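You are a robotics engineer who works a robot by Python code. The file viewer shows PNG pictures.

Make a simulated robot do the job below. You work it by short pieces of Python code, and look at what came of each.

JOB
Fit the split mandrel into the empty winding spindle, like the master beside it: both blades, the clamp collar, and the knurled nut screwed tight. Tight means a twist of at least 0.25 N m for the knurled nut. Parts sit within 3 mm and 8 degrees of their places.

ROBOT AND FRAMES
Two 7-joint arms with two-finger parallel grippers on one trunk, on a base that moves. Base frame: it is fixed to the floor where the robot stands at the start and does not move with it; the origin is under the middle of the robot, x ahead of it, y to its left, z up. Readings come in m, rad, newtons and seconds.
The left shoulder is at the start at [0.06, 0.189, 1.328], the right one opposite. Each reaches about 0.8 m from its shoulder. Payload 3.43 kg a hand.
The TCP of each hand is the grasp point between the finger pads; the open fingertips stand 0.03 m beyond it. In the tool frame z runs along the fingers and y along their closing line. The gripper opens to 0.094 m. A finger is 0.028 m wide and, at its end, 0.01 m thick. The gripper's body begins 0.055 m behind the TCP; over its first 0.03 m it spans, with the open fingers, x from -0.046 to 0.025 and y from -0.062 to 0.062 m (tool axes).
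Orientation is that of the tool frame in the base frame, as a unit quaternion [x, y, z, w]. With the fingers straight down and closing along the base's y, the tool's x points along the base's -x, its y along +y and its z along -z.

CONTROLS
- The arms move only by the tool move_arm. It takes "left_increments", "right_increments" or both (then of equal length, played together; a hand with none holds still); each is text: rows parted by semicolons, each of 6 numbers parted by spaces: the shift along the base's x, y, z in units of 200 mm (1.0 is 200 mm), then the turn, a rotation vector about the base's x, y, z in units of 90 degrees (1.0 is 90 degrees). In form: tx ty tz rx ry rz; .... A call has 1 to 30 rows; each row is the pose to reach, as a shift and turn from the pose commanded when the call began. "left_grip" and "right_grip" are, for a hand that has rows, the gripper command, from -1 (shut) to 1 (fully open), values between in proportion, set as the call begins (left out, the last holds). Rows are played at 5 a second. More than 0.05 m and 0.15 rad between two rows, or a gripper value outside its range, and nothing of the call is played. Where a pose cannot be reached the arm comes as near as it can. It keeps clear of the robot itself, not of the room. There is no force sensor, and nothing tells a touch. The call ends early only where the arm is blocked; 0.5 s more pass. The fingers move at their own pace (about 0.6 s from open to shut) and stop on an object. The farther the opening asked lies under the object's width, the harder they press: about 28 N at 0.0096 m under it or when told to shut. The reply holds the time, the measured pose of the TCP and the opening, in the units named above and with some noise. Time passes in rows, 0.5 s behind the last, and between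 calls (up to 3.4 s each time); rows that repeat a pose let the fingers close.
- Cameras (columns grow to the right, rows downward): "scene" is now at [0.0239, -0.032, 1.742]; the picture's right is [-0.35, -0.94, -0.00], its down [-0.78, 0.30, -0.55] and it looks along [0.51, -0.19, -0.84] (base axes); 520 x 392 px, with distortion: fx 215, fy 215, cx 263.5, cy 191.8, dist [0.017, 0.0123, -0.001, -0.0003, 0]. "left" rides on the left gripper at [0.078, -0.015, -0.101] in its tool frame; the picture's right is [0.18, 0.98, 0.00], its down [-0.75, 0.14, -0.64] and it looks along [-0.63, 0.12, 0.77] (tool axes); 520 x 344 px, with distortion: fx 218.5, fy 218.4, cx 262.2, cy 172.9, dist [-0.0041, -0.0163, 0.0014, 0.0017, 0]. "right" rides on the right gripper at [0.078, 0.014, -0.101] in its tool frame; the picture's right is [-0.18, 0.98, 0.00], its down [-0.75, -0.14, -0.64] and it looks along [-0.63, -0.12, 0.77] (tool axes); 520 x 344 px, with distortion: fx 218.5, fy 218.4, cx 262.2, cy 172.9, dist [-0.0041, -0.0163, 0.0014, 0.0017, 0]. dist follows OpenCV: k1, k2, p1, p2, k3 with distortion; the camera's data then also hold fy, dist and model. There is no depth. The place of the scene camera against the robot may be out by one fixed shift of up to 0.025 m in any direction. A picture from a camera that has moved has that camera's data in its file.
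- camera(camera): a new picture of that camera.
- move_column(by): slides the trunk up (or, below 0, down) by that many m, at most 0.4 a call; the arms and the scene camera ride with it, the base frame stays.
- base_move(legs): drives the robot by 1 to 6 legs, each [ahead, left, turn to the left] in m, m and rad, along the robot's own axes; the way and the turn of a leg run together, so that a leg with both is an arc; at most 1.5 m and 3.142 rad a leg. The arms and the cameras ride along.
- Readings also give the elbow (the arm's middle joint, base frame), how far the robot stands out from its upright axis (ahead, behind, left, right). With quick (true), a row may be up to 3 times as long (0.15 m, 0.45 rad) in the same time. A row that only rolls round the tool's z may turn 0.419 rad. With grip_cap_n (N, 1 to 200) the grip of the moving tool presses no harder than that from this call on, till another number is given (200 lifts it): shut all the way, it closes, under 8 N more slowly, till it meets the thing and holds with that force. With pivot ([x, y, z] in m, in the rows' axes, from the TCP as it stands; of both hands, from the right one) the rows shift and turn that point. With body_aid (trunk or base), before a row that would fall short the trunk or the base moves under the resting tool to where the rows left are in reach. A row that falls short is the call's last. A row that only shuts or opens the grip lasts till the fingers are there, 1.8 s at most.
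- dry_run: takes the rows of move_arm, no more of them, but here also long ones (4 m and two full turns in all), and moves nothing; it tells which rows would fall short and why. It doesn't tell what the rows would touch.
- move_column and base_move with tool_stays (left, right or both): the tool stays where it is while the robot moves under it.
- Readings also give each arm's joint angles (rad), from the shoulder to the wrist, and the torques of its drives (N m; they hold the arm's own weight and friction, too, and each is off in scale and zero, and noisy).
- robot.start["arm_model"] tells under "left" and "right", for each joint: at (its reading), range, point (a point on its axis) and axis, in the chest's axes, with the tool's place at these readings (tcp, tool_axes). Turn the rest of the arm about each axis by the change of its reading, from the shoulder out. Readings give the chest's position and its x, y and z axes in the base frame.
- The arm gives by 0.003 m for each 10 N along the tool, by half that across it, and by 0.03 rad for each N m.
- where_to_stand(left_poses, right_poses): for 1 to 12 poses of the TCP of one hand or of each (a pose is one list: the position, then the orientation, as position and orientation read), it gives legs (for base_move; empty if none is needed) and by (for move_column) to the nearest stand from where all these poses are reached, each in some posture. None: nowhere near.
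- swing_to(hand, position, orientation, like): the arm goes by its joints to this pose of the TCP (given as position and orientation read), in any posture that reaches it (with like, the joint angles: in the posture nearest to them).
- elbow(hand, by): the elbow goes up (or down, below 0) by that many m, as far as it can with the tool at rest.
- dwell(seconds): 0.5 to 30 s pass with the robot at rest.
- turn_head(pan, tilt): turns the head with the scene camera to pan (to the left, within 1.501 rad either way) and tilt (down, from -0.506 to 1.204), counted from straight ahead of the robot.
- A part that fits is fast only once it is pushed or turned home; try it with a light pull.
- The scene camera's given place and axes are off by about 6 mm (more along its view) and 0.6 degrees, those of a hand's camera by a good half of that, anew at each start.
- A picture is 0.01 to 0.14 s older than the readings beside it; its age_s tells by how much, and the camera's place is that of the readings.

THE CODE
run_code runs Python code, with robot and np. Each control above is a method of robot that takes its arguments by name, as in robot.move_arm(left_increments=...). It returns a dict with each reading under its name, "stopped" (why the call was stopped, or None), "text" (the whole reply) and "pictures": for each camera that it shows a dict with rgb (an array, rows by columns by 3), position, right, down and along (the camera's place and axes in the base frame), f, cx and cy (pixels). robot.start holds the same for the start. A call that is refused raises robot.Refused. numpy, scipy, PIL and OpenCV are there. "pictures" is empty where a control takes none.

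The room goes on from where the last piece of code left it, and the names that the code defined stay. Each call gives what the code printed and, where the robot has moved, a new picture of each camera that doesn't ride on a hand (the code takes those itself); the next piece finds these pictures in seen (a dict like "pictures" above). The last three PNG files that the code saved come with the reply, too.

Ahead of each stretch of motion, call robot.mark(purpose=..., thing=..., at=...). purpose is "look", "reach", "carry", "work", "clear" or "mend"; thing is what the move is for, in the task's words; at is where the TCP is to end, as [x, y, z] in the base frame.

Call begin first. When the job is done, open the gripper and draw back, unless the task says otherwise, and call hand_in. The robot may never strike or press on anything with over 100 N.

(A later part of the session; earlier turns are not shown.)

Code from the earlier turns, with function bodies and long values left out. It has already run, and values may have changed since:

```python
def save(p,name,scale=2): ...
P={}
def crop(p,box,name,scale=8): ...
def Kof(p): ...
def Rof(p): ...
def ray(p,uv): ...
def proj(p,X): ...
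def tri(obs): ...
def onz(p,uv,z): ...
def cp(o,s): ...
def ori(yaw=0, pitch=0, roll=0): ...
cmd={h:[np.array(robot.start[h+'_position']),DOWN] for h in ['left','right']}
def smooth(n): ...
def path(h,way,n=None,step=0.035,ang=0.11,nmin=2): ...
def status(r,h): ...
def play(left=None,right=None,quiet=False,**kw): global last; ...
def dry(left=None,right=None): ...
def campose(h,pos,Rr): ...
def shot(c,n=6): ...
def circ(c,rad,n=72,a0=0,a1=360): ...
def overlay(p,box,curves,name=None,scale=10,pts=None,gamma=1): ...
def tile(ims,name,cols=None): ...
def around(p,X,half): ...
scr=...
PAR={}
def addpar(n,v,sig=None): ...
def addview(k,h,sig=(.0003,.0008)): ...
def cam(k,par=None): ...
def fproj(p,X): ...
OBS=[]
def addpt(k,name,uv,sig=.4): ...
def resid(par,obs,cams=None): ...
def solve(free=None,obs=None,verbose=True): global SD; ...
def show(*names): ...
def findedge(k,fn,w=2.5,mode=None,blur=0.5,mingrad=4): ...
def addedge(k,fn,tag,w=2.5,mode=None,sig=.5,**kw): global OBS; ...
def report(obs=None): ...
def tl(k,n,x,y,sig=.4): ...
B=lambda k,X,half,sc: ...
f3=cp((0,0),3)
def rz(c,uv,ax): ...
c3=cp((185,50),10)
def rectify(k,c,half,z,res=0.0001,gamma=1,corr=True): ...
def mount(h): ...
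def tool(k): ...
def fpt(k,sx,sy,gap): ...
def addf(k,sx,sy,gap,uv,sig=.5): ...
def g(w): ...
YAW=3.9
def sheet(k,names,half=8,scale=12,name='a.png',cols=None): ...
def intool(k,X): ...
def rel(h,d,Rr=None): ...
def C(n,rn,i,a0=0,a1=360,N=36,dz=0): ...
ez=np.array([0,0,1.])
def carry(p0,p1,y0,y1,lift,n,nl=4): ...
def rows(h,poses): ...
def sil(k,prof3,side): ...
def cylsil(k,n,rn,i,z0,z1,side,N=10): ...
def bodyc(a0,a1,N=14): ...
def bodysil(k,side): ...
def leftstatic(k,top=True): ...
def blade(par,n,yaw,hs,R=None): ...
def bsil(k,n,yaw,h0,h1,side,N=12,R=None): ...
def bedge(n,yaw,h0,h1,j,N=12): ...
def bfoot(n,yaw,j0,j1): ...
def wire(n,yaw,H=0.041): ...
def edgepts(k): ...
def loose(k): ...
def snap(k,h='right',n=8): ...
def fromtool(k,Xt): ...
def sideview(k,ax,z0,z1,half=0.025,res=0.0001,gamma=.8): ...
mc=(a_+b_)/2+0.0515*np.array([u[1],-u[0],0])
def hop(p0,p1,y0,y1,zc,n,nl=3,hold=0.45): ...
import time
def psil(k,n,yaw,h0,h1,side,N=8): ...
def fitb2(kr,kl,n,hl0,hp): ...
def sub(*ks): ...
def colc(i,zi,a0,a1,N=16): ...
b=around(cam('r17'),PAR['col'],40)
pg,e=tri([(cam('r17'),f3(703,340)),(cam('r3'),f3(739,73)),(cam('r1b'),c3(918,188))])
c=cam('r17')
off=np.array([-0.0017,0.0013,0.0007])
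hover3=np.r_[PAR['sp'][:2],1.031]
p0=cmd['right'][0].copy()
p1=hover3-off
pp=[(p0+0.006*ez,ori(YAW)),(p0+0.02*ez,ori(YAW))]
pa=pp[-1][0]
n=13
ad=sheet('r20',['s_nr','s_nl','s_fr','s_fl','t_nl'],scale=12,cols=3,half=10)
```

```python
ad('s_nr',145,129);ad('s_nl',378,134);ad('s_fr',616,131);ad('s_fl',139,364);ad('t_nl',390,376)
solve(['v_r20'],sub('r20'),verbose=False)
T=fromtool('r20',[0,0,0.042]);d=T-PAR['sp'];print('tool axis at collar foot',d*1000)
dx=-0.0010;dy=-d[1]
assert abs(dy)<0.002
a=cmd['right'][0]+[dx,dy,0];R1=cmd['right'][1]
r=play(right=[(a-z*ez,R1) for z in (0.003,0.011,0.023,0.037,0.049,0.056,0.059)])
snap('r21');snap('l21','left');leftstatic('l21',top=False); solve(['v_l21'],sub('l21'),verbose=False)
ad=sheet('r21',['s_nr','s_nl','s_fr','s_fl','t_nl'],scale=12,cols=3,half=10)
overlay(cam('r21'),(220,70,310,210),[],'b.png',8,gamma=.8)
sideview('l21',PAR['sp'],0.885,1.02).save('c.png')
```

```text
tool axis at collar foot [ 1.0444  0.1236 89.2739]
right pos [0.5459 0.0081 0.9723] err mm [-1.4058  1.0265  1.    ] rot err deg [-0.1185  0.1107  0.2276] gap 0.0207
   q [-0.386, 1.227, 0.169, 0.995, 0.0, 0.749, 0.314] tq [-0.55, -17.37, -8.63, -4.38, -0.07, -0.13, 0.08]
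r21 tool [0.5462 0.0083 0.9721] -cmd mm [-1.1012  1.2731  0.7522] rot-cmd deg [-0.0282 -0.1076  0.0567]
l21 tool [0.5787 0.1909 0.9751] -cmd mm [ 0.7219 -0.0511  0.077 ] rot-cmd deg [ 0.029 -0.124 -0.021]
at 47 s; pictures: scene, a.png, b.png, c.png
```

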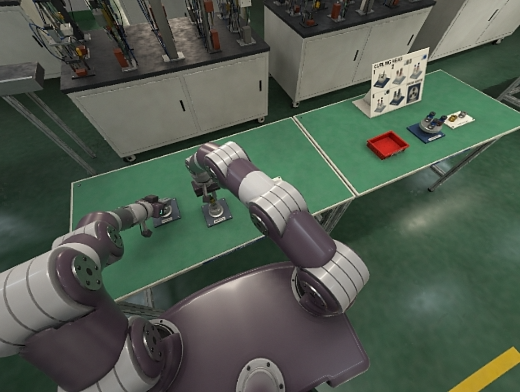

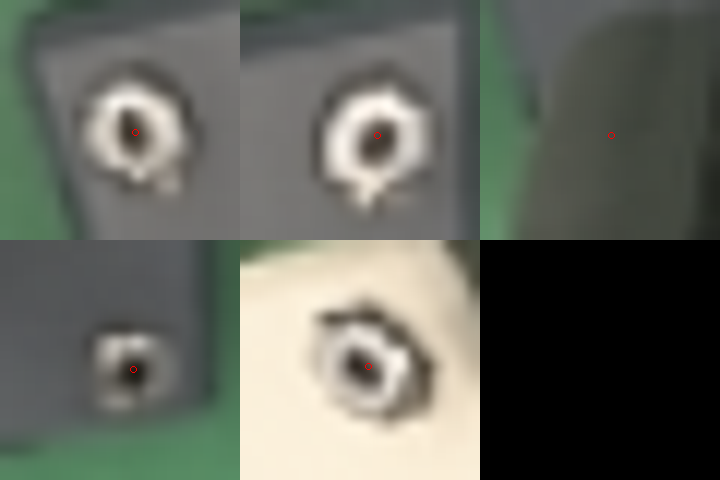

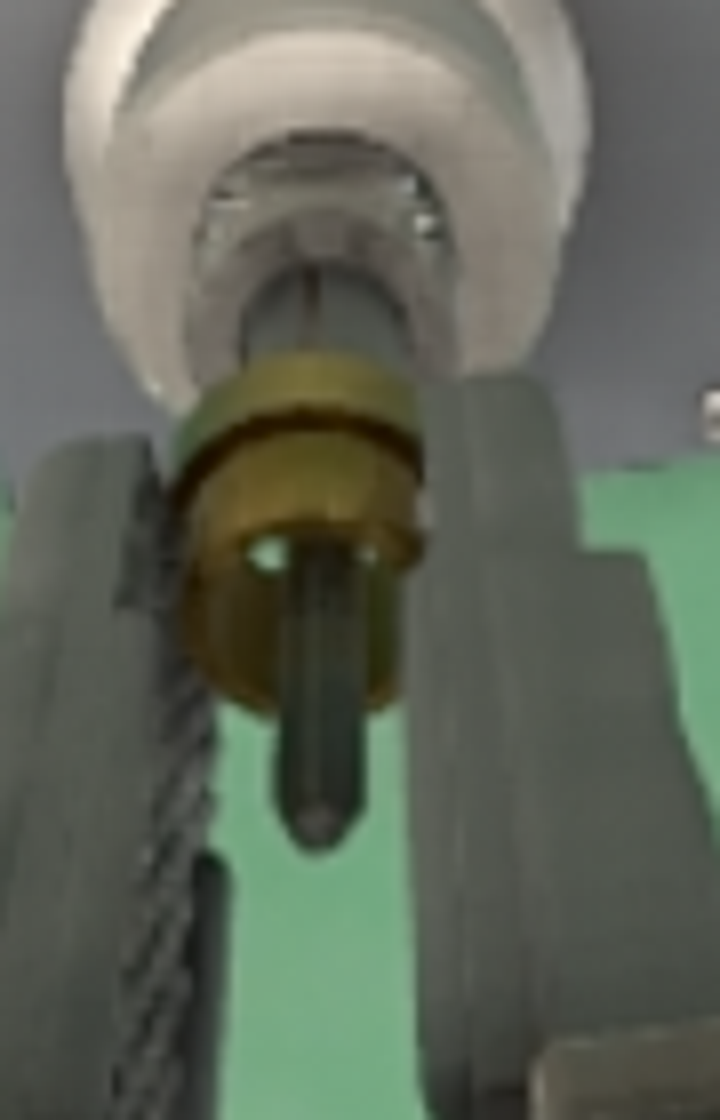

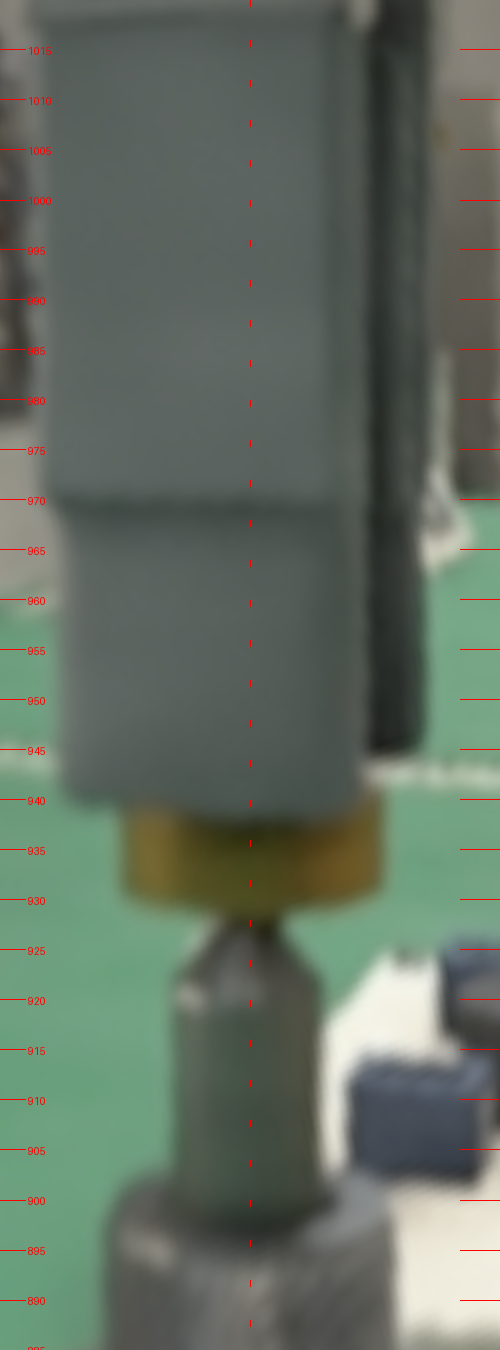

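```python
a=cmd['right'][0]+[0.0003,0.0004,0];R1=cmd['right'][1]
r=play(right=[(a-z*ez,R1) for z in (0.002,0.006,0.010,0.014,0.018)])
lag=0.5*(r['right_position'][2]+tool_z(r) if False else 2*r['right_position'][2])-cmd['right'][0][2]; print('lag',lag,'shoulder torque',r['right_joint torques'][1])
if lag<0.0035 and r['right_joint torques'][1]<-14.5:
    r=play(right=[(a-z*ez,R1) for z in (0.023,0.028,0.0315,0.0335)])
snap('r22');snap('l22','left');leftstatic('l22',top=False); solve(['v_l22'],sub('l22'),verbose=False)
overlay(cam('r22'),(220,70,310,220),[],'b.png',8,gamma=.8)
tile([sideview('l22',PAR['sp'],0.87,1.0),sideview('l22',mc,0.87,1.0)],'c.png')
```

```text
right pos [0.5462 0.0086 0.9531] err mm [-1.4058  1.1265 -0.2   ] rot err deg [-0.1185  0.1107  0.2276] gap 0.0207
   q [-0.386, 1.281, 0.164, 0.953, 0.0, 0.74, 0.314] tq [0.04, -17.41, -8.91, -4.63, -0.04, -0.17, 0.01]
lag -0.000200000000000089 shoulder torque -17.41
right pos [0.5468 0.0084 0.9407] err mm [-0.8058  0.9265  2.9   ] rot err deg [-0.0039  0.1146  0.2276] gap 0.0207
   q [-0.384, 1.326, 0.159, 0.918, 0.003, 0.737, 0.311] tq [-0.26, -14.17, -8.36, -4.4, -0.18, -0.27, 0.03]
r22 tool [0.5483 0.0086 0.9404] -cmd mm [0.7216 1.1401 2.5592] rot-cmd deg [ 0.1644 -0.062   0.0774]
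l22 tool [0.5769 0.1912 0.9756] -cmd mm [-1.1313  0.1634  0.5918] rot-cmd deg [ 0.0346 -0.237   0.0881]
at 50 s; pictures: scene, b.png, c.png
```

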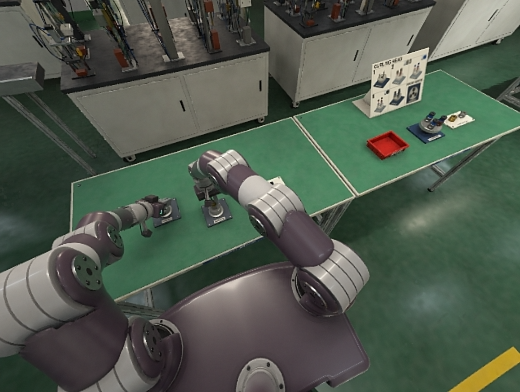

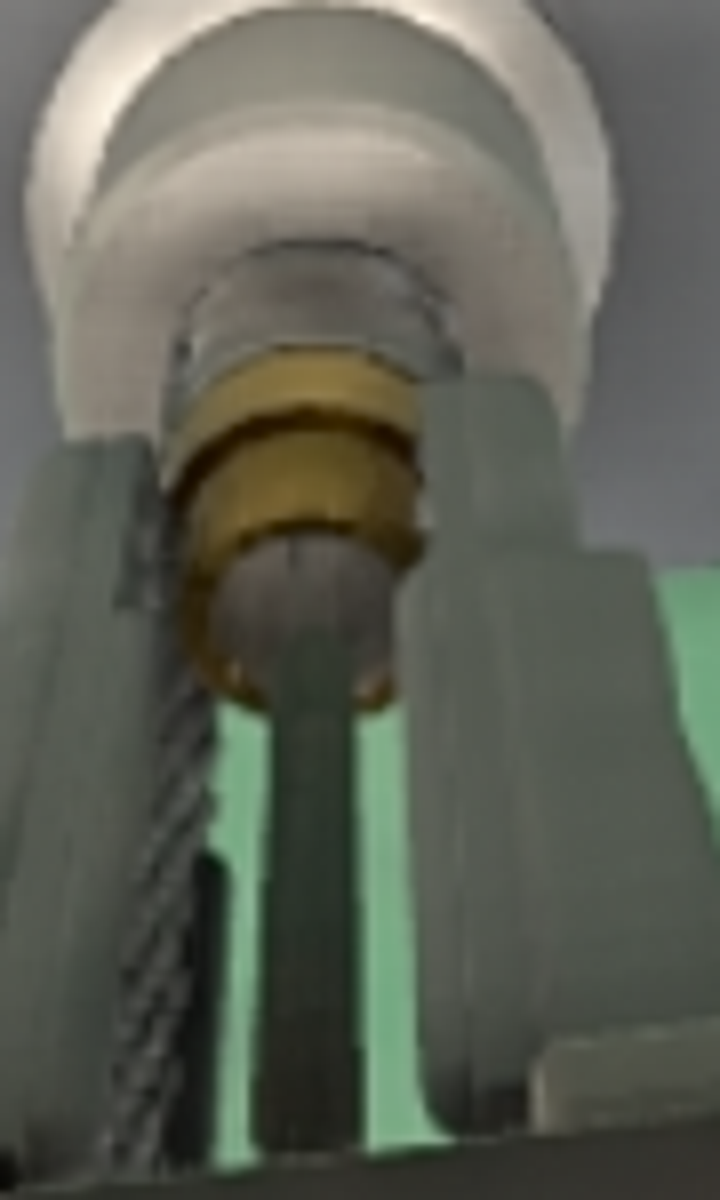

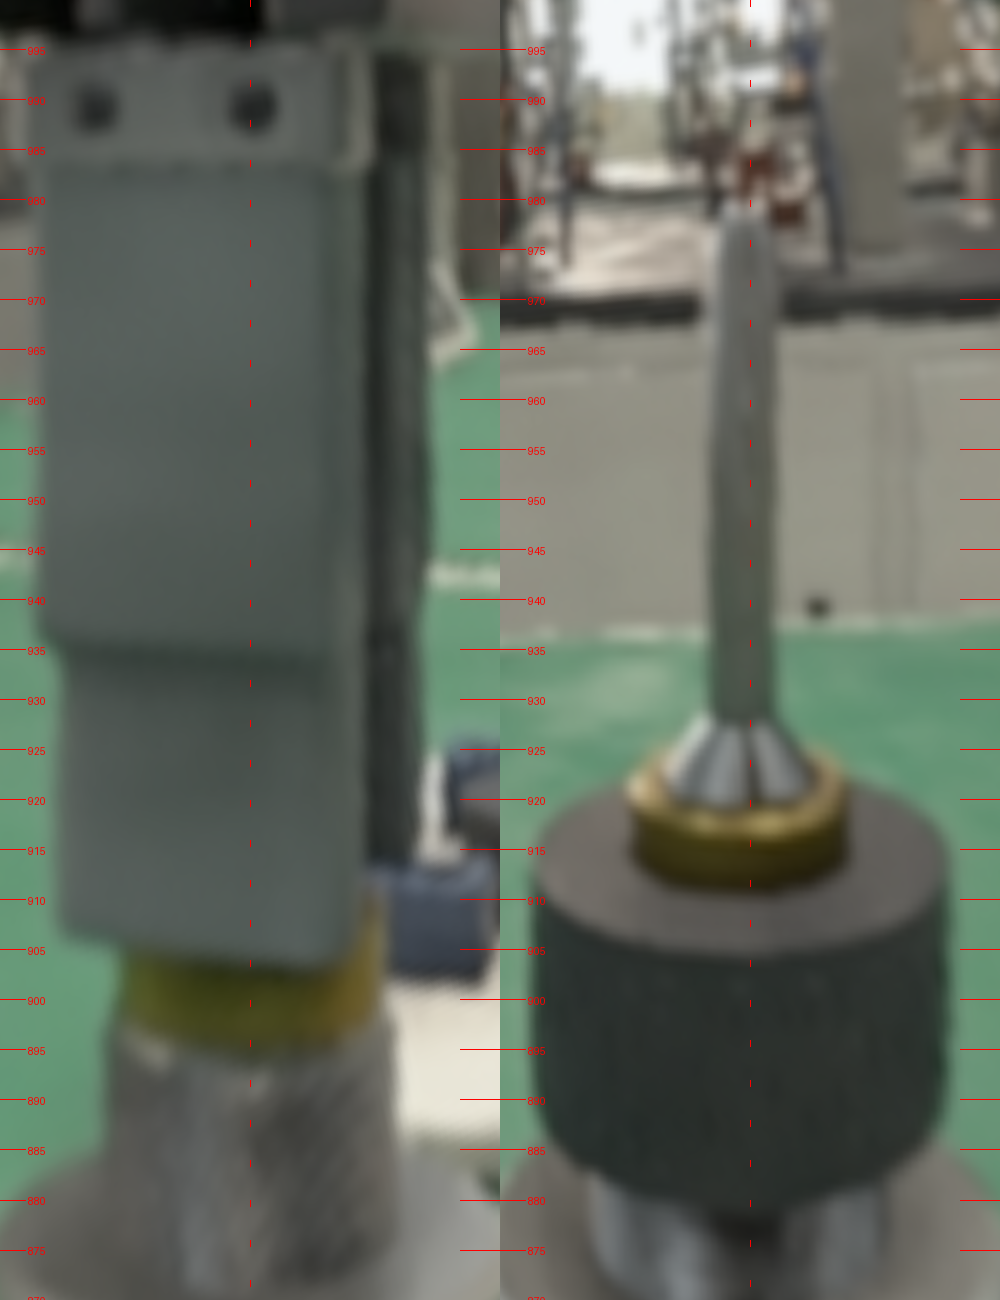

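```python
robot.mark(purpose='clear',thing='clamp collar',at=[0.5466,0.0085,1.02])
p0=cmd['right'][0].copy()
r=play(right=[(p0+0.002*ez,ori(YAW)),(p0+0.0025*ez,ori(YAW))],right_grip=g(0.060),quiet=True); print(r['right_finger_gap'])
off=np.array([-0.001,0.001,0.0009])
tg=np.r_[PAR['nut'][:2],0.893]; YN=YAW+90
robot.mark(purpose='reach',thing='knurled nut',at=[float(tg[0]),float(tg[1]),0.868])
p0=cmd['right'][0].copy();p1=tg-off;zc=1.022
pp=[];nl=4;n=14
for i in range(1,nl+1): pp.append(np.r_[p0[:2],p0[2]+(zc-p0[2])*[0.18,0.5,0.82,0.98][i-1]])
for i in range(1,n+1):
    t=i/n; s2=min(1,t*1.12); s2=s2*s2*(3-2*s2); p=p0+(p1-p0)*s2
    u=np.clip((t-0.3)/0.7,0,1);u=u*u*(3-2*u); p[2]=zc+(p1[2]-zc)*u; pp.append(p)
N=len(pp); ys=YAW+90*np.clip((np.arange(1,N+1)-1)/(N-2),0,1)
pp=[(p,ori(y)) for p,y in zip(pp,ys)]
r=play(right=pp+[pp[-1]])
snap('r23'); snap('l23','left');leftstatic('l23',top=False); solve(['v_l23'],sub('l23'),verbose=False)
save(P['r23'],'b.png',3)
c=cam('r23');overlay(c,around(c,PAR['nut'],50),[C('nut','nut_r',0)(PAR),C('nut','nut_r',1)(PAR)],'a.png',9,gamma=.7);
tile([sideview('l23',PAR['sp'],0.87,1.0),sideview('l23',mc,0.87,1.0)],'c.png')
```

```text
0.0596
right pos [ 0.5661 -0.2494  0.8926] err mm [-2.7844  1.4626  0.5   ] rot err deg [-0.0782 -0.0837 -0.1734] gap 0.0596
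   q [0.119, 1.407, 0.199, 0.873, -0.002, 0.661, -1.752] tq [-0.54, -16.08, -8.72, -4.59, -0.1, -0.08, 0.09]
r23 tool [ 0.5667 -0.2492  0.892 ] -cmd mm [-2.1456  1.6782 -0.1183] rot-cmd deg [-0.0169 -0.0294 -0.3691]
l23 tool [0.5786 0.1904 0.9744] -cmd mm [ 0.6312 -0.6224 -0.6458] rot-cmd deg [-0.0375 -0.2301  0.0545]
at 55 s; pictures: scene, b.png, a.png, c.png
```

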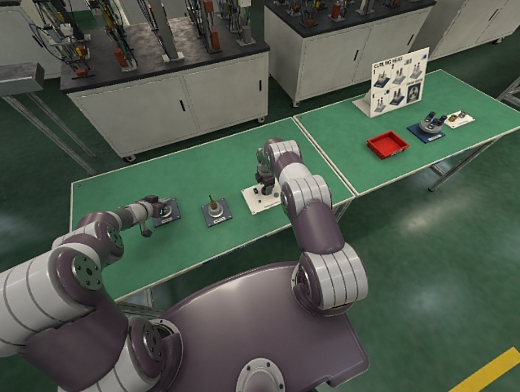

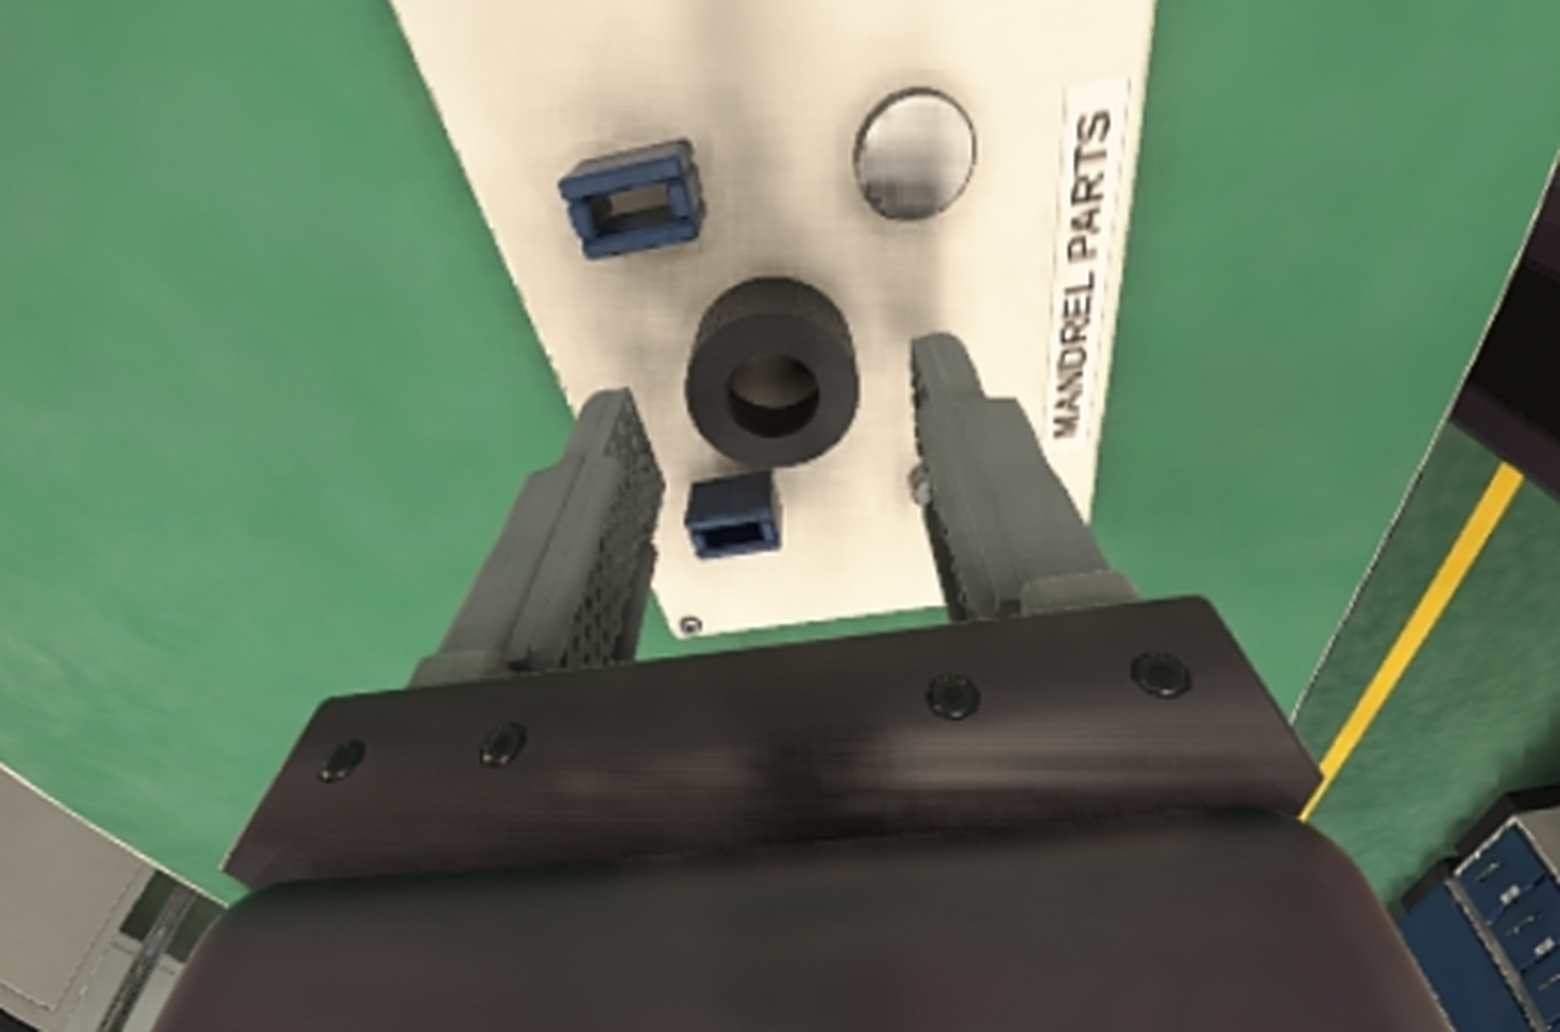

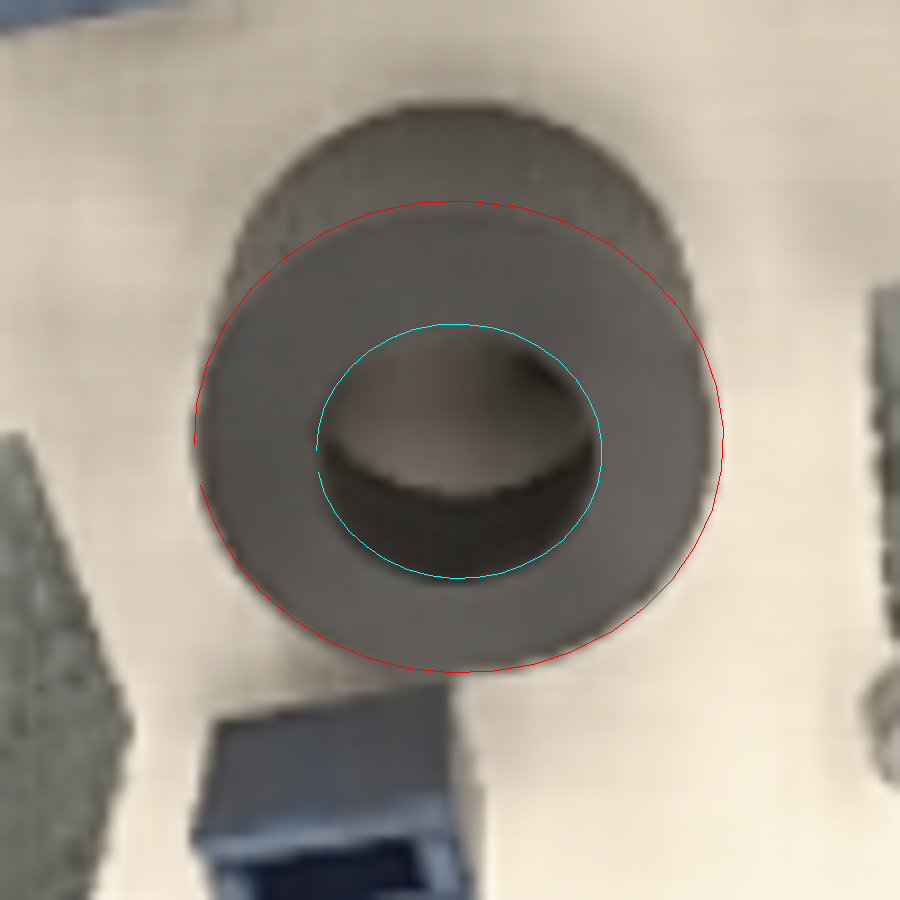

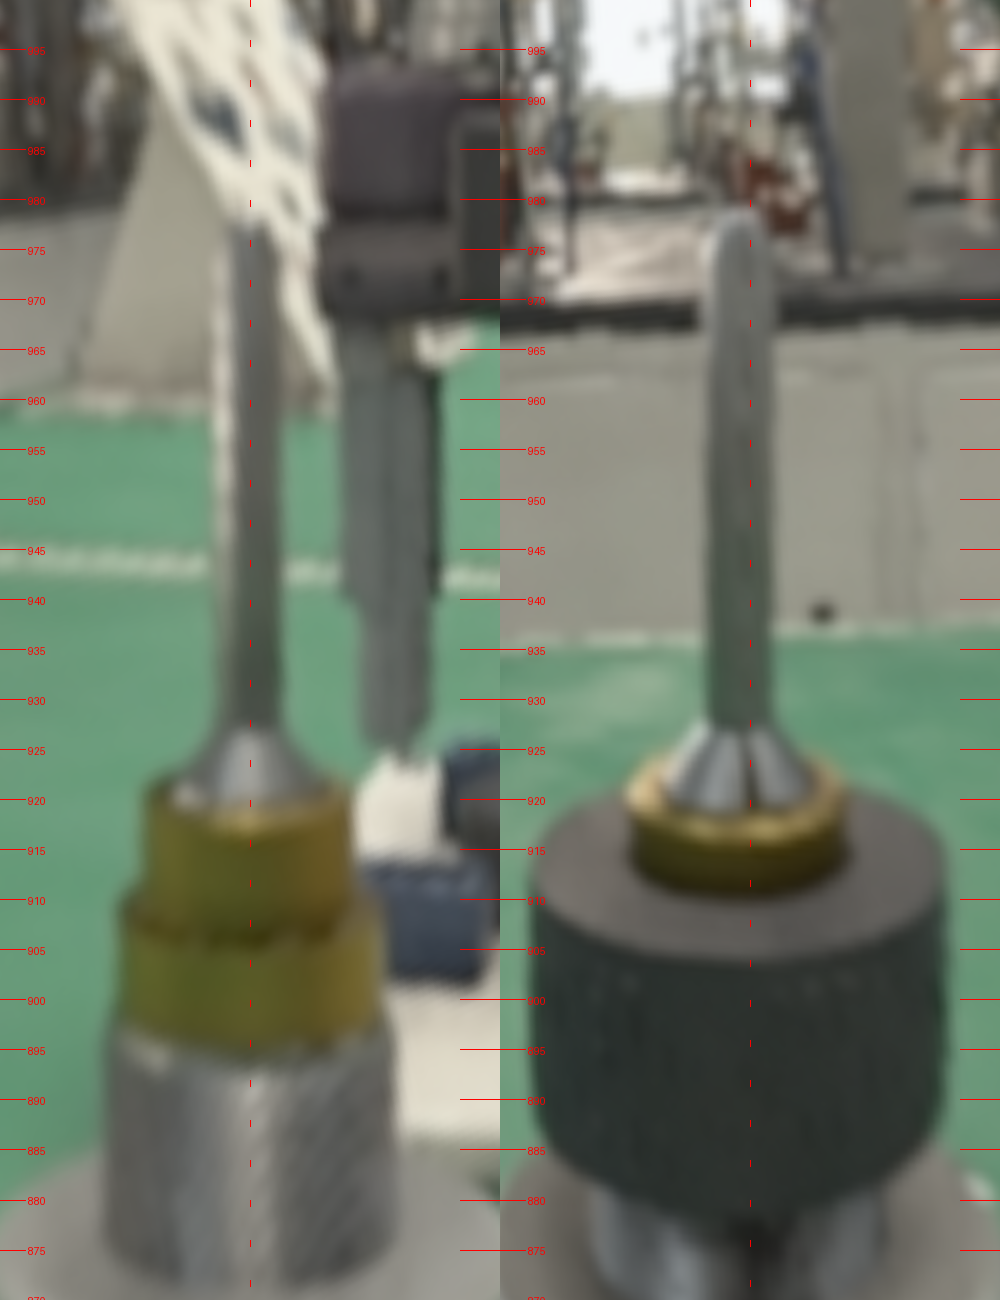

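```python
addpt('r23','t_fl',f3(691,626),.5)
addpar('nutb',[0.8283],.002)
def nutb(a0,a1,N=16): return lambda par:circ([par['nut'][0],par['nut'][1],par['nutb'][0]],par['nut_r'][0],N,a0,a1)
for it in range(2):
    addedge('r23',C('nut','nut_r',0,10,180,30),'nut_out',w=1.8);addedge('r23',C('nut','nut_r',1,10,170,20),'nut_in',w=1.5);addedge('r23',nutb(215,330),'nut_bot',w=2)
    solve(['v_r23','nutb'],sub('r23'),verbose=False)
addedge('r3',nutb(130,190),'nut_bot',w=2);addedge('r1b',C('nut','nut_r',0,-90,90,20),'nut_out',w=1.5);addedge('r1b',nutb(120,230),'nut_bot',w=2)
ad('s_nr',130,130) if False else None
keys=['right0','r1b','left0','l1b','r2','r3','r5','l5','r6','r10','r13','r14','r17','r20','r23']
free=['m_left','m_right','fing','sp','sp_r','boss_r','body','nut','nut_r','nutb','col','col_r','colz','tipL','tipR','bl1']+list(scr)+['v_'+k for k in keys]
obs=[o for o in sub(*keys) if not(o['k'] in('r13','r14','r6') and o['tag'].startswith('bl'))]
t0=time.time();solve(free,obs);print(time.time()-t0)
show('m_right','fing','sp','nut','nut_r','nutb','col','colz','v_r23');report(sub('r23'))
print('nut top in tool',intool('r23',PAR['nut'])*1000,'true tool',fromtool('r23',[0,0,0]))
for k in ['r1b','r2','r3','r5','r6','r10','r13','r14','r17','r20','r23']: print(k,(fromtool(k,[0,0,0])-P[k]['cmd'][0])*1000)
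```

```text
cost 131.91220798012588 n 1085
8.96791696548462
m_right [ 1.86  0.1   2.87  2.54  1.98 -0.74] +- [0.32 0.62 0.68 1.58 1.58 1.4 ]
fing [13.55 29.49  0.39  0.43] +- [0.18 0.81 0.58 0.31]
sp [546.42   8.51 899.08] +- [0.39 0.39 0.77]
nut [ 567.95 -249.6   851.86] +- [0.48 0.44 0.94]
nut_r [20.86 11.33] +- [0.09 0.06]
nutb [829.65] +- [1.01]
col [ 535.96 -185.25  850.89] +- [0.42 0.39 0.91]
colz [839.35 828.15] +- [1.58 1.06]
v_r23 [ 0.42 -0.06 -0.54 -0.23 -0.09  0.18] +- [0.54 0.57 0.56 1.44 1.44 1.48]
r23 t_fl 2 rms px 0.38 | r23 nut_out 29 rms px 0.29 | r23 nut_in 20 rms px 0.25 | r23 nut_bot 16 rms px 0.13 | 
nut top in tool [ 0.1965 -1.6366 40.5149] true tool [ 0.5663 -0.2495  0.8924]
r1b [-0.3277  1.098   0.6877]
r2 [-1.2915  1.3728  0.5842]
r3 [-0.93    0.7746  0.414 ]
r5 [-1.4578  2.0067  0.5201]
r6 [-1.705   1.124   0.2393]
r10 [-1.7232  0.5885  0.5838]
r13 [-1.3314  2.0112  0.4323]
r14 [-1.7261  0.9132  0.284 ]
r17 [-1.6968  1.047   1.208 ]
r20 [-0.6011  1.2448  0.1631]
r23 [-2.602   1.3615  0.2749]
at 55 s; pictures: none, as the robot has not moved
```

```python
r=play(right=path('right',[rel('right',[0.0013,-0.0001,-0.0241])],n=4))
snap('r24',n=6)
def fitnut(k,dzt):
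    """nut top centre in the tool frame from its rim"""
    n='nt_'+k; addpar(n,fromtool(k,[0,0,dzt]),[.003,.003,.002])
    Rt=tool(k)[1]; a=np.degrees(np.arctan2(-Rt[1,0],-Rt[0,0]))
    for it in range(3):
        addedge(k,C(n,'nut_r',0,a-55,a+55,24),'nut_out',w=2.5 if it==0 else 1.5);addedge(k,C(n,'nut_r',1,a-80,a+80,20),'nut_in',w=2.5 if it==0 else 1.5)
        addedge(k,C(n,'nut_r',0,a+140,a+220,16,dz=-0.0225),'nut_bot',w=2.5)
        solve([n],[o for o in sub(k) if o['tag'].startswith('nut_')],verbose=False)
    X=intool(k,PAR[n]);print(k,'nut top in tool',X*1000,SD[n]*1000); report(sub(k))
    c=cam(k);return overlay(c,(205,80,315,200),[C(n,'nut_r',0)(PAR),C(n,'nut_r',1)(PAR),C(n,'nut_r',0,dz=-.0225)(PAR)],None,7,gamma=.7,pts=edgepts(k)),X
im1,X=fitnut('r24',0.0164)
if abs(X[0])<0.0008 and abs(X[1])<0.0015:
    r=play(right=[rel('right',[0,0,0])],right_grip=-1)
    snap('r25',n=6); im2,X=fitnut('r25',0.0164); tile([im1,im2],'a.png')
else: im1.save('a.png')
```

```text
right pos [ 0.5691 -0.2481  0.8692] err mm [-1.0844  2.8626  1.2   ] rot err deg [-0.0837  0.0782 -0.1734] gap 0.0596
   q [0.119, 1.51, 0.166, 0.785, -0.002, 0.681, -1.752] tq [-0.66, -16.26, -8.63, -4.45, -0.08, -0.09, 0.09]
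r24 tool [ 0.5687 -0.2491  0.8701] -cmd mm [-1.4889  1.8475  2.1219] rot-cmd deg [ 0.0224  0.0539 -0.3713]
r24 nut top in tool [ 0.2549  0.3687 17.7445] [0.0902 0.1816 0.2698]
r24 nut_out 22 rms px 0.28 | r24 nut_in 20 rms px 0.25 | r24 nut_bot 16 rms px 0.17 | 
right pos [ 0.5692 -0.2484  0.8692] err mm [-0.9844  2.5626  1.2   ] rot err deg [-0.0893  0.2403 -0.4139] gap 0.0419
   q [0.119, 1.515, 0.161, 0.778, -0.002, 0.689, -1.751] tq [-0.81, -16.33, -8.53, -4.64, -0.04, -0.22, 0.03]
r25 tool [ 0.5682 -0.2486  0.8696] -cmd mm [-1.9358  2.3157  1.6426] rot-cmd deg [ 0.0566  0.2172 -0.3276]
r25 nut top in tool [ 0.1903 -0.1445 17.2392] [0.0893 0.1805 0.2659]
r25 nut_out 23 rms px 0.30 | r25 nut_in 20 rms px 0.17 | r25 nut_bot 16 rms px 0.13 |
at 57 s; pictures: scene, a.png
```

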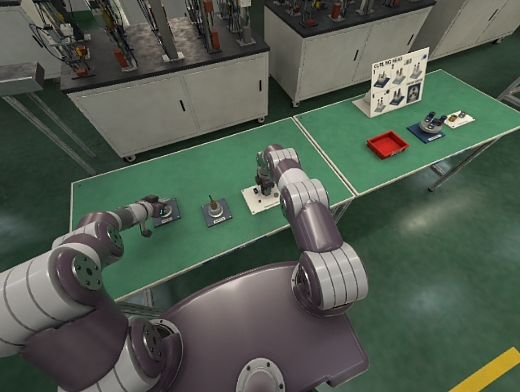

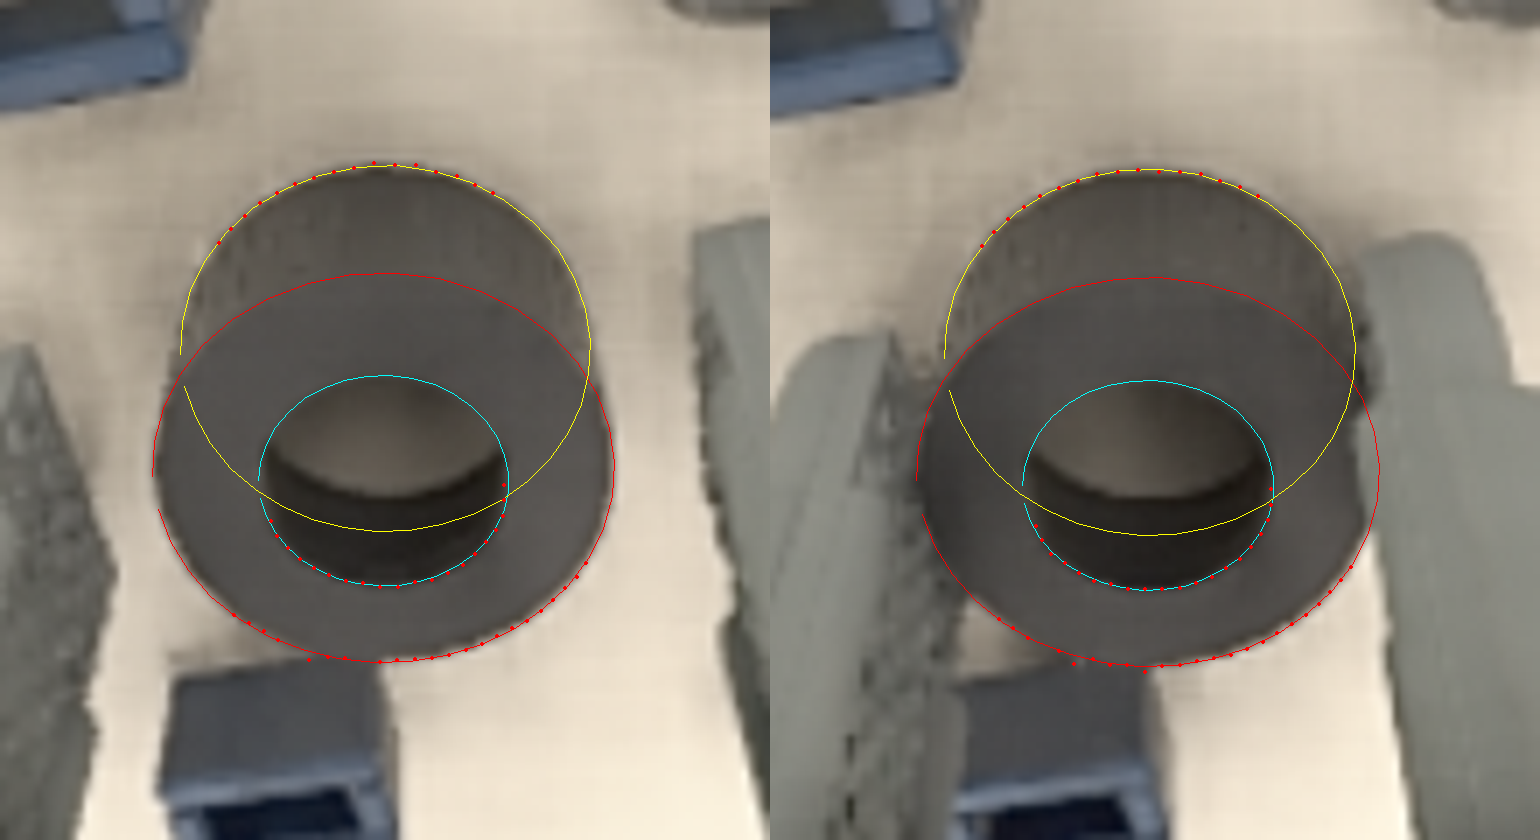

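```python
off=np.array([-0.0015,0.0013,0.0004]); YS=186.0
robot.mark(purpose='carry',thing='knurled nut',at=[float(PAR['sp'][0]),float(PAR['sp'][1]),0.939])
p0=cmd['right'][0].copy();p1=np.r_[PAR['sp'][:2],1.031]-off
pp=[(p0+0.008*ez,ori(YN)),(p0+0.026*ez,ori(YN))];pa=pp[-1][0];n=14
for i in range(1,n+1):
    t=i/n; s=t*t*(3-2*t); p=pa+(p1-pa)*s; zz=1-(1-min(1,t*1.45))**2; p[2]=pa[2]+(p1[2]-pa[2])*zz; pp.append((p,ori(YN+(YS-YN)*t)))
for z in (0.002,0.009,0.021,0.036,0.051,0.064,0.072,0.075): pp.append((p1-z*ez,ori(YS)))
dry(right=pp)
r=play(right=pp)
snap('r26');snap('l26','left');leftstatic('l26',top=False); solve(['v_l26'],sub('l26'),verbose=False)
ad=sheet('r26',['s_nr','s_nl','s_fr','s_fl','t_nl'],scale=12,cols=3,half=10)
im,X=fitnut('r26',0.0172); im.save('b.png')
sideview('l26',PAR['sp'],0.87,1.0,half=0.035).save('c.png')
print([l for l in r['text'].split('\n') if 'allow' in l])
```

```text
every row is in reach
right pos [0.5466 0.0105 0.9573] err mm [-1.3195  3.2881  1.7   ] rot err deg [ 0.1204 -0.1084  0.0737] gap 0.0419
   q [-0.387, 1.297, 0.161, 0.948, 0.002, 0.731, -2.861] tq [-0.58, -16.61, -9.22, -5.07, -0.12, -0.07, 0.09]
r26 tool [0.5453 0.0096 0.9573] -cmd mm [-2.5776  2.3559  1.664 ] rot-cmd deg [0.1013 0.0383 0.0066]
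l26 tool [0.5772 0.1916 0.9748] -cmd mm [-0.7835  0.6478 -0.1772] rot-cmd deg [-0.1443 -0.2074 -0.048 ]
r26 nut top in tool [ 1.0291 -0.0079 16.3018] [0.201  0.0935 0.293 ]
r26 nut_out 20 rms px 0.18 | r26 nut_in 13 rms px 0.39 | r26 nut_bot 16 rms px 0.82 | 
["right joints allow a turn about the tool's z of: [5.76, 0.0]"]
at 63 s; pictures: scene, a.png, b.png, c.png
```

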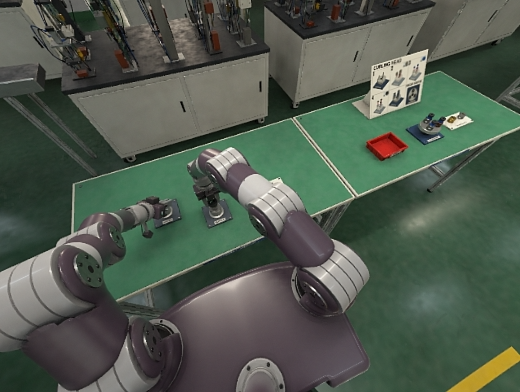

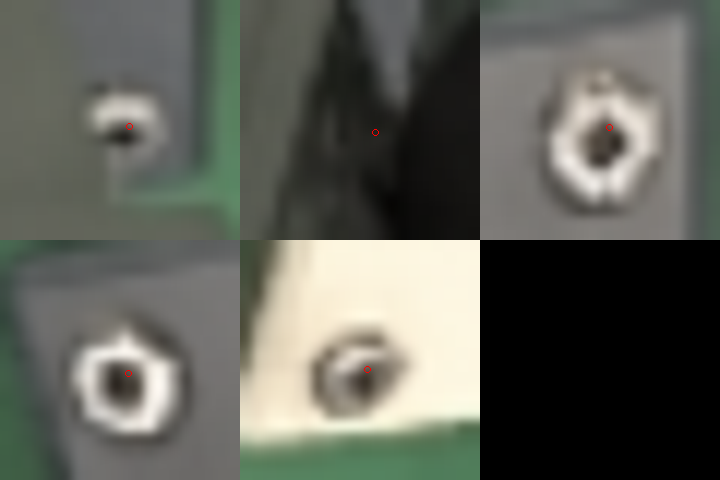

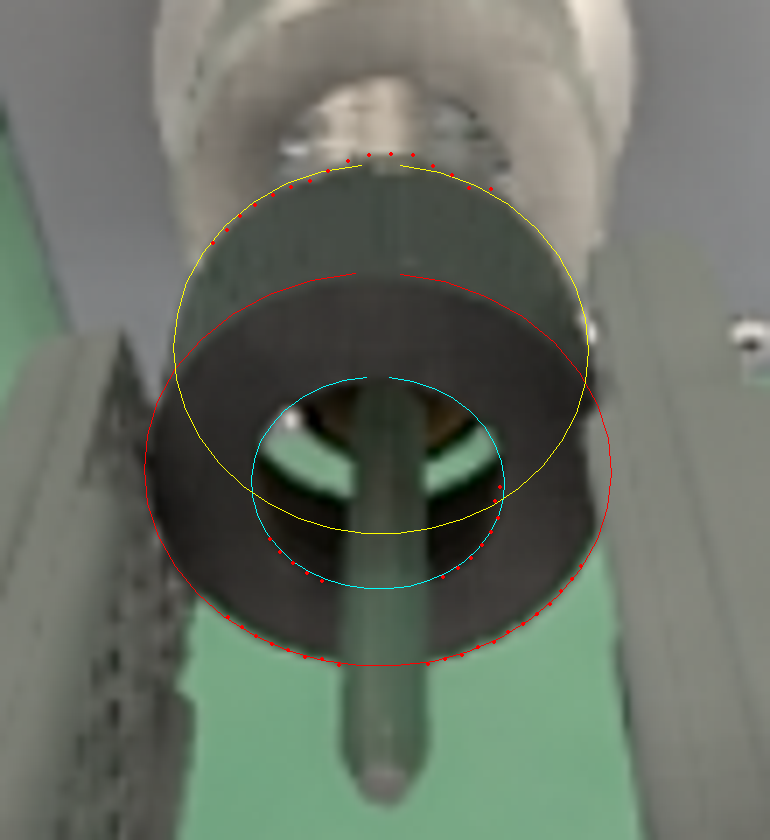

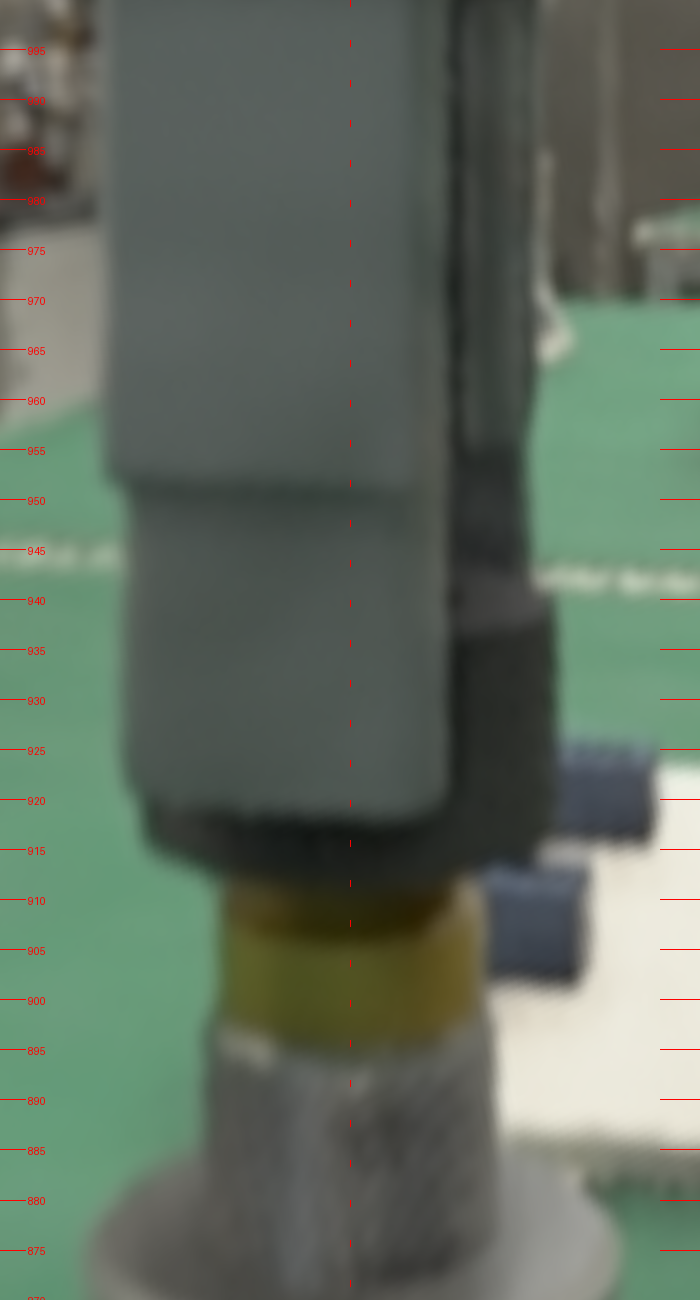

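```python
OBS[:]=[o for o in OBS if not(o['k']=='r26' and o['tag'].startswith('nut'))]
ad('s_nr',124,134);ad('s_fr',603,145);ad('s_fl',123,384);ad('t_nl',363,380)
solve(['v_r26'],sub('r26'),verbose=False)
d=fromtool('r26',[0.0002,-0.0001,0.040])-PAR['sp'];print('nut foot from spindle top',d*1000)
a=cmd['right'][0]+[0,-np.clip(d[1],-.001,.001)*0.8,0];R1=cmd['right'][1]
r=play(right=[(a-z*ez,R1) for z in (0.002,0.006,0.011,0.015,0.018,0.0195)])
snap('r27');snap('l27','left');leftstatic('l27',top=False); solve(['v_l27'],sub('l27'),verbose=False)
overlay(cam('r27'),(205,80,315,220),[],'b.png',7,gamma=.7)
tile([sideview('l27',PAR['sp'],0.87,0.95,half=0.035),sideview('l27',mc,0.87,0.95,half=0.035)],'c.png')
```

```text
nut foot from spindle top [-0.1793  0.8041 17.7767]
right pos [0.5469 0.0083 0.9383] err mm [-1.0195  1.7314  2.2   ] rot err deg [ 0.006  -0.1144  0.0737] gap 0.0419
   q [-0.386, 1.358, 0.155, 0.901, 0.0, 0.724, -2.861] tq [-1.02, -16.25, -8.93, -4.73, 0.09, -0.14, 0.08]
r27 tool [0.5468 0.0087 0.9389] -cmd mm [-1.141   2.1799  2.8189] rot-cmd deg [ 0.0699  0.0807 -0.0922]
l27 tool [0.5773 0.1916 0.9747] -cmd mm [-0.6872  0.6444 -0.2901] rot-cmd deg [-0.1457 -0.2001 -0.0495]
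at 64 s; pictures: scene, b.png, c.png
```

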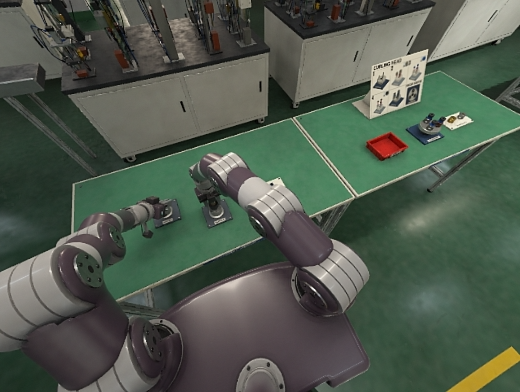

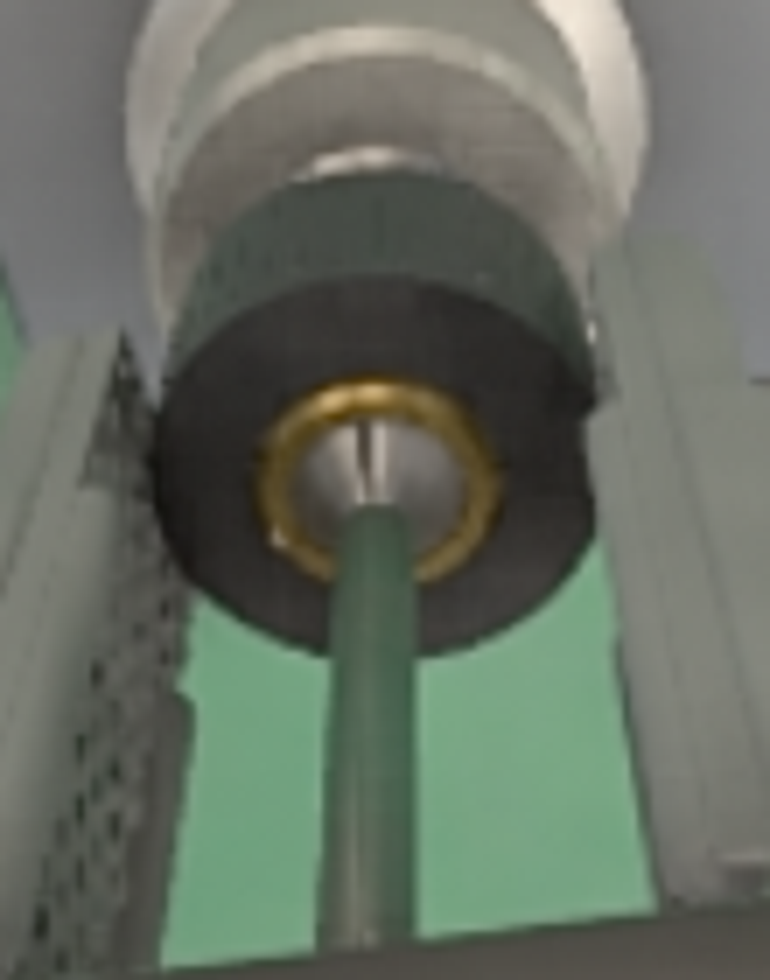

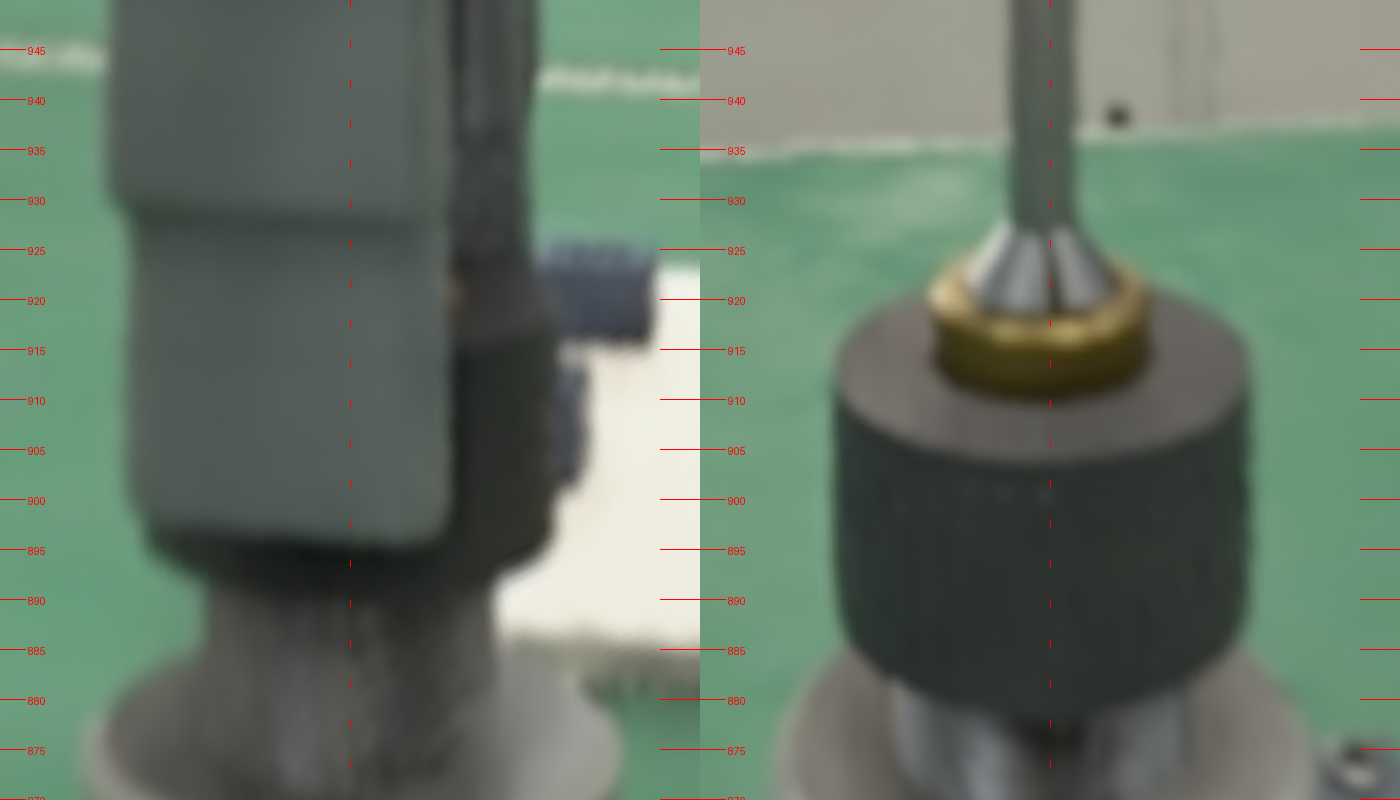

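```python
robot.mark(purpose='work',thing='knurled nut',at=[float(PAR['sp'][0]),float(PAR['sp'][1]),0.931])
yaw=YS
def turn(dy,dz,step=17.0,pre=0.0,**kw):
    """turn by dy degrees about the vertical while sinking dz"""
    global yaw
    n=int(np.ceil(abs(dy)/step))+1; w=np.ones(n); w[0]=w[-1]=0.5; s=np.cumsum(w)/w.sum(); p0=cmd['right'][0].copy()
    pp=[(p0-(pre+dz*u)*ez,ori(yaw+dy*u)) for u in s]
    r=play(right=pp,**kw); yaw+=dy; return r
def nutz(kl):
    """height of the nut's lower rim from the left camera"""
    leftstatic2(kl); n='nb_'+kl; addpar(n,[PAR['sp'][0],PAR['sp'][1],nutz.z],[.0003,.0003,.01])
    for w in (3,1.5):
        addedge(kl,C(n,'nut_r',0,70,150,20),'nb',w=w,mode=None,mingrad=5); solve([n],[o for o in sub(kl) if o['tag']=='nb'],verbose=False)
    nutz.z=PAR[n][2]; return PAR[n][2]
nutz.z=0.8975
def leftstatic2(k):
    for sd in (1,-1):
        addedge(k,cylsil(k,'sp','boss_r',0,-0.021,-0.016,sd,6),'boss%d'%sd,w=2)
        addedge(k,bodysil(k,sd),'bodysil%d'%sd,w=2)
    addedge(k,bodyc(-20,10),'body1',w=2);addedge(k,bodyc(175,215),'body2',w=2)
    addedge(k,bodyc(60,150,20),'body3',w=2.5)
    solve(['v_'+k],[o for o in sub(k) if o['tag'] in('boss1','boss-1','bodysil1','bodysil-1','body1','body2')],verbose=False)
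print('nut bottom',nutz('l27'))
r=turn(-160,0.001,pre=0.001)
snap('r28',n=4);snap('l28','left');print('nut bottom',nutz('l28'))
tile([overlay(cam(k),(205,80,315,220),[],None,7,gamma=.7) for k in('r27','r28')],'b.png')
tile([sideview(k,PAR['sp'],0.87,0.95,half=0.035) for k in('l27','l28')],'c.png')
overlay(cam('l28'),(30,10,140,110),[C('nb_l28','nut_r',0)(PAR)],'a.png',9,gamma=.7,pts=edgepts('l28'));
```

```text
nut bottom 0.8977903730879131
right pos [0.548  0.0089 0.9373] err mm [0.0805 2.3314 3.2   ] rot err deg [-0.1375  0.0859 -0.0967] gap 0.0419
   q [-0.386, 1.358, 0.171, 0.874, -0.002, 0.737, -0.065] tq [-1.07, -15.49, -7.88, -4.27, 0.06, -0.18, 0.03]
r28 tool [0.5465 0.0083 0.9371] -cmd mm [-1.3711  1.6856  2.9609] rot-cmd deg [-0.0782 -0.0672 -0.103 ]
l28 tool [0.577  0.1915 0.9749] -cmd mm [-0.9776  0.4576 -0.0731] rot-cmd deg [-0.133  -0.2157 -0.0446]
nut bottom 0.8970249526700071
at 67 s; pictures: scene, b.png, c.png, a.png
```

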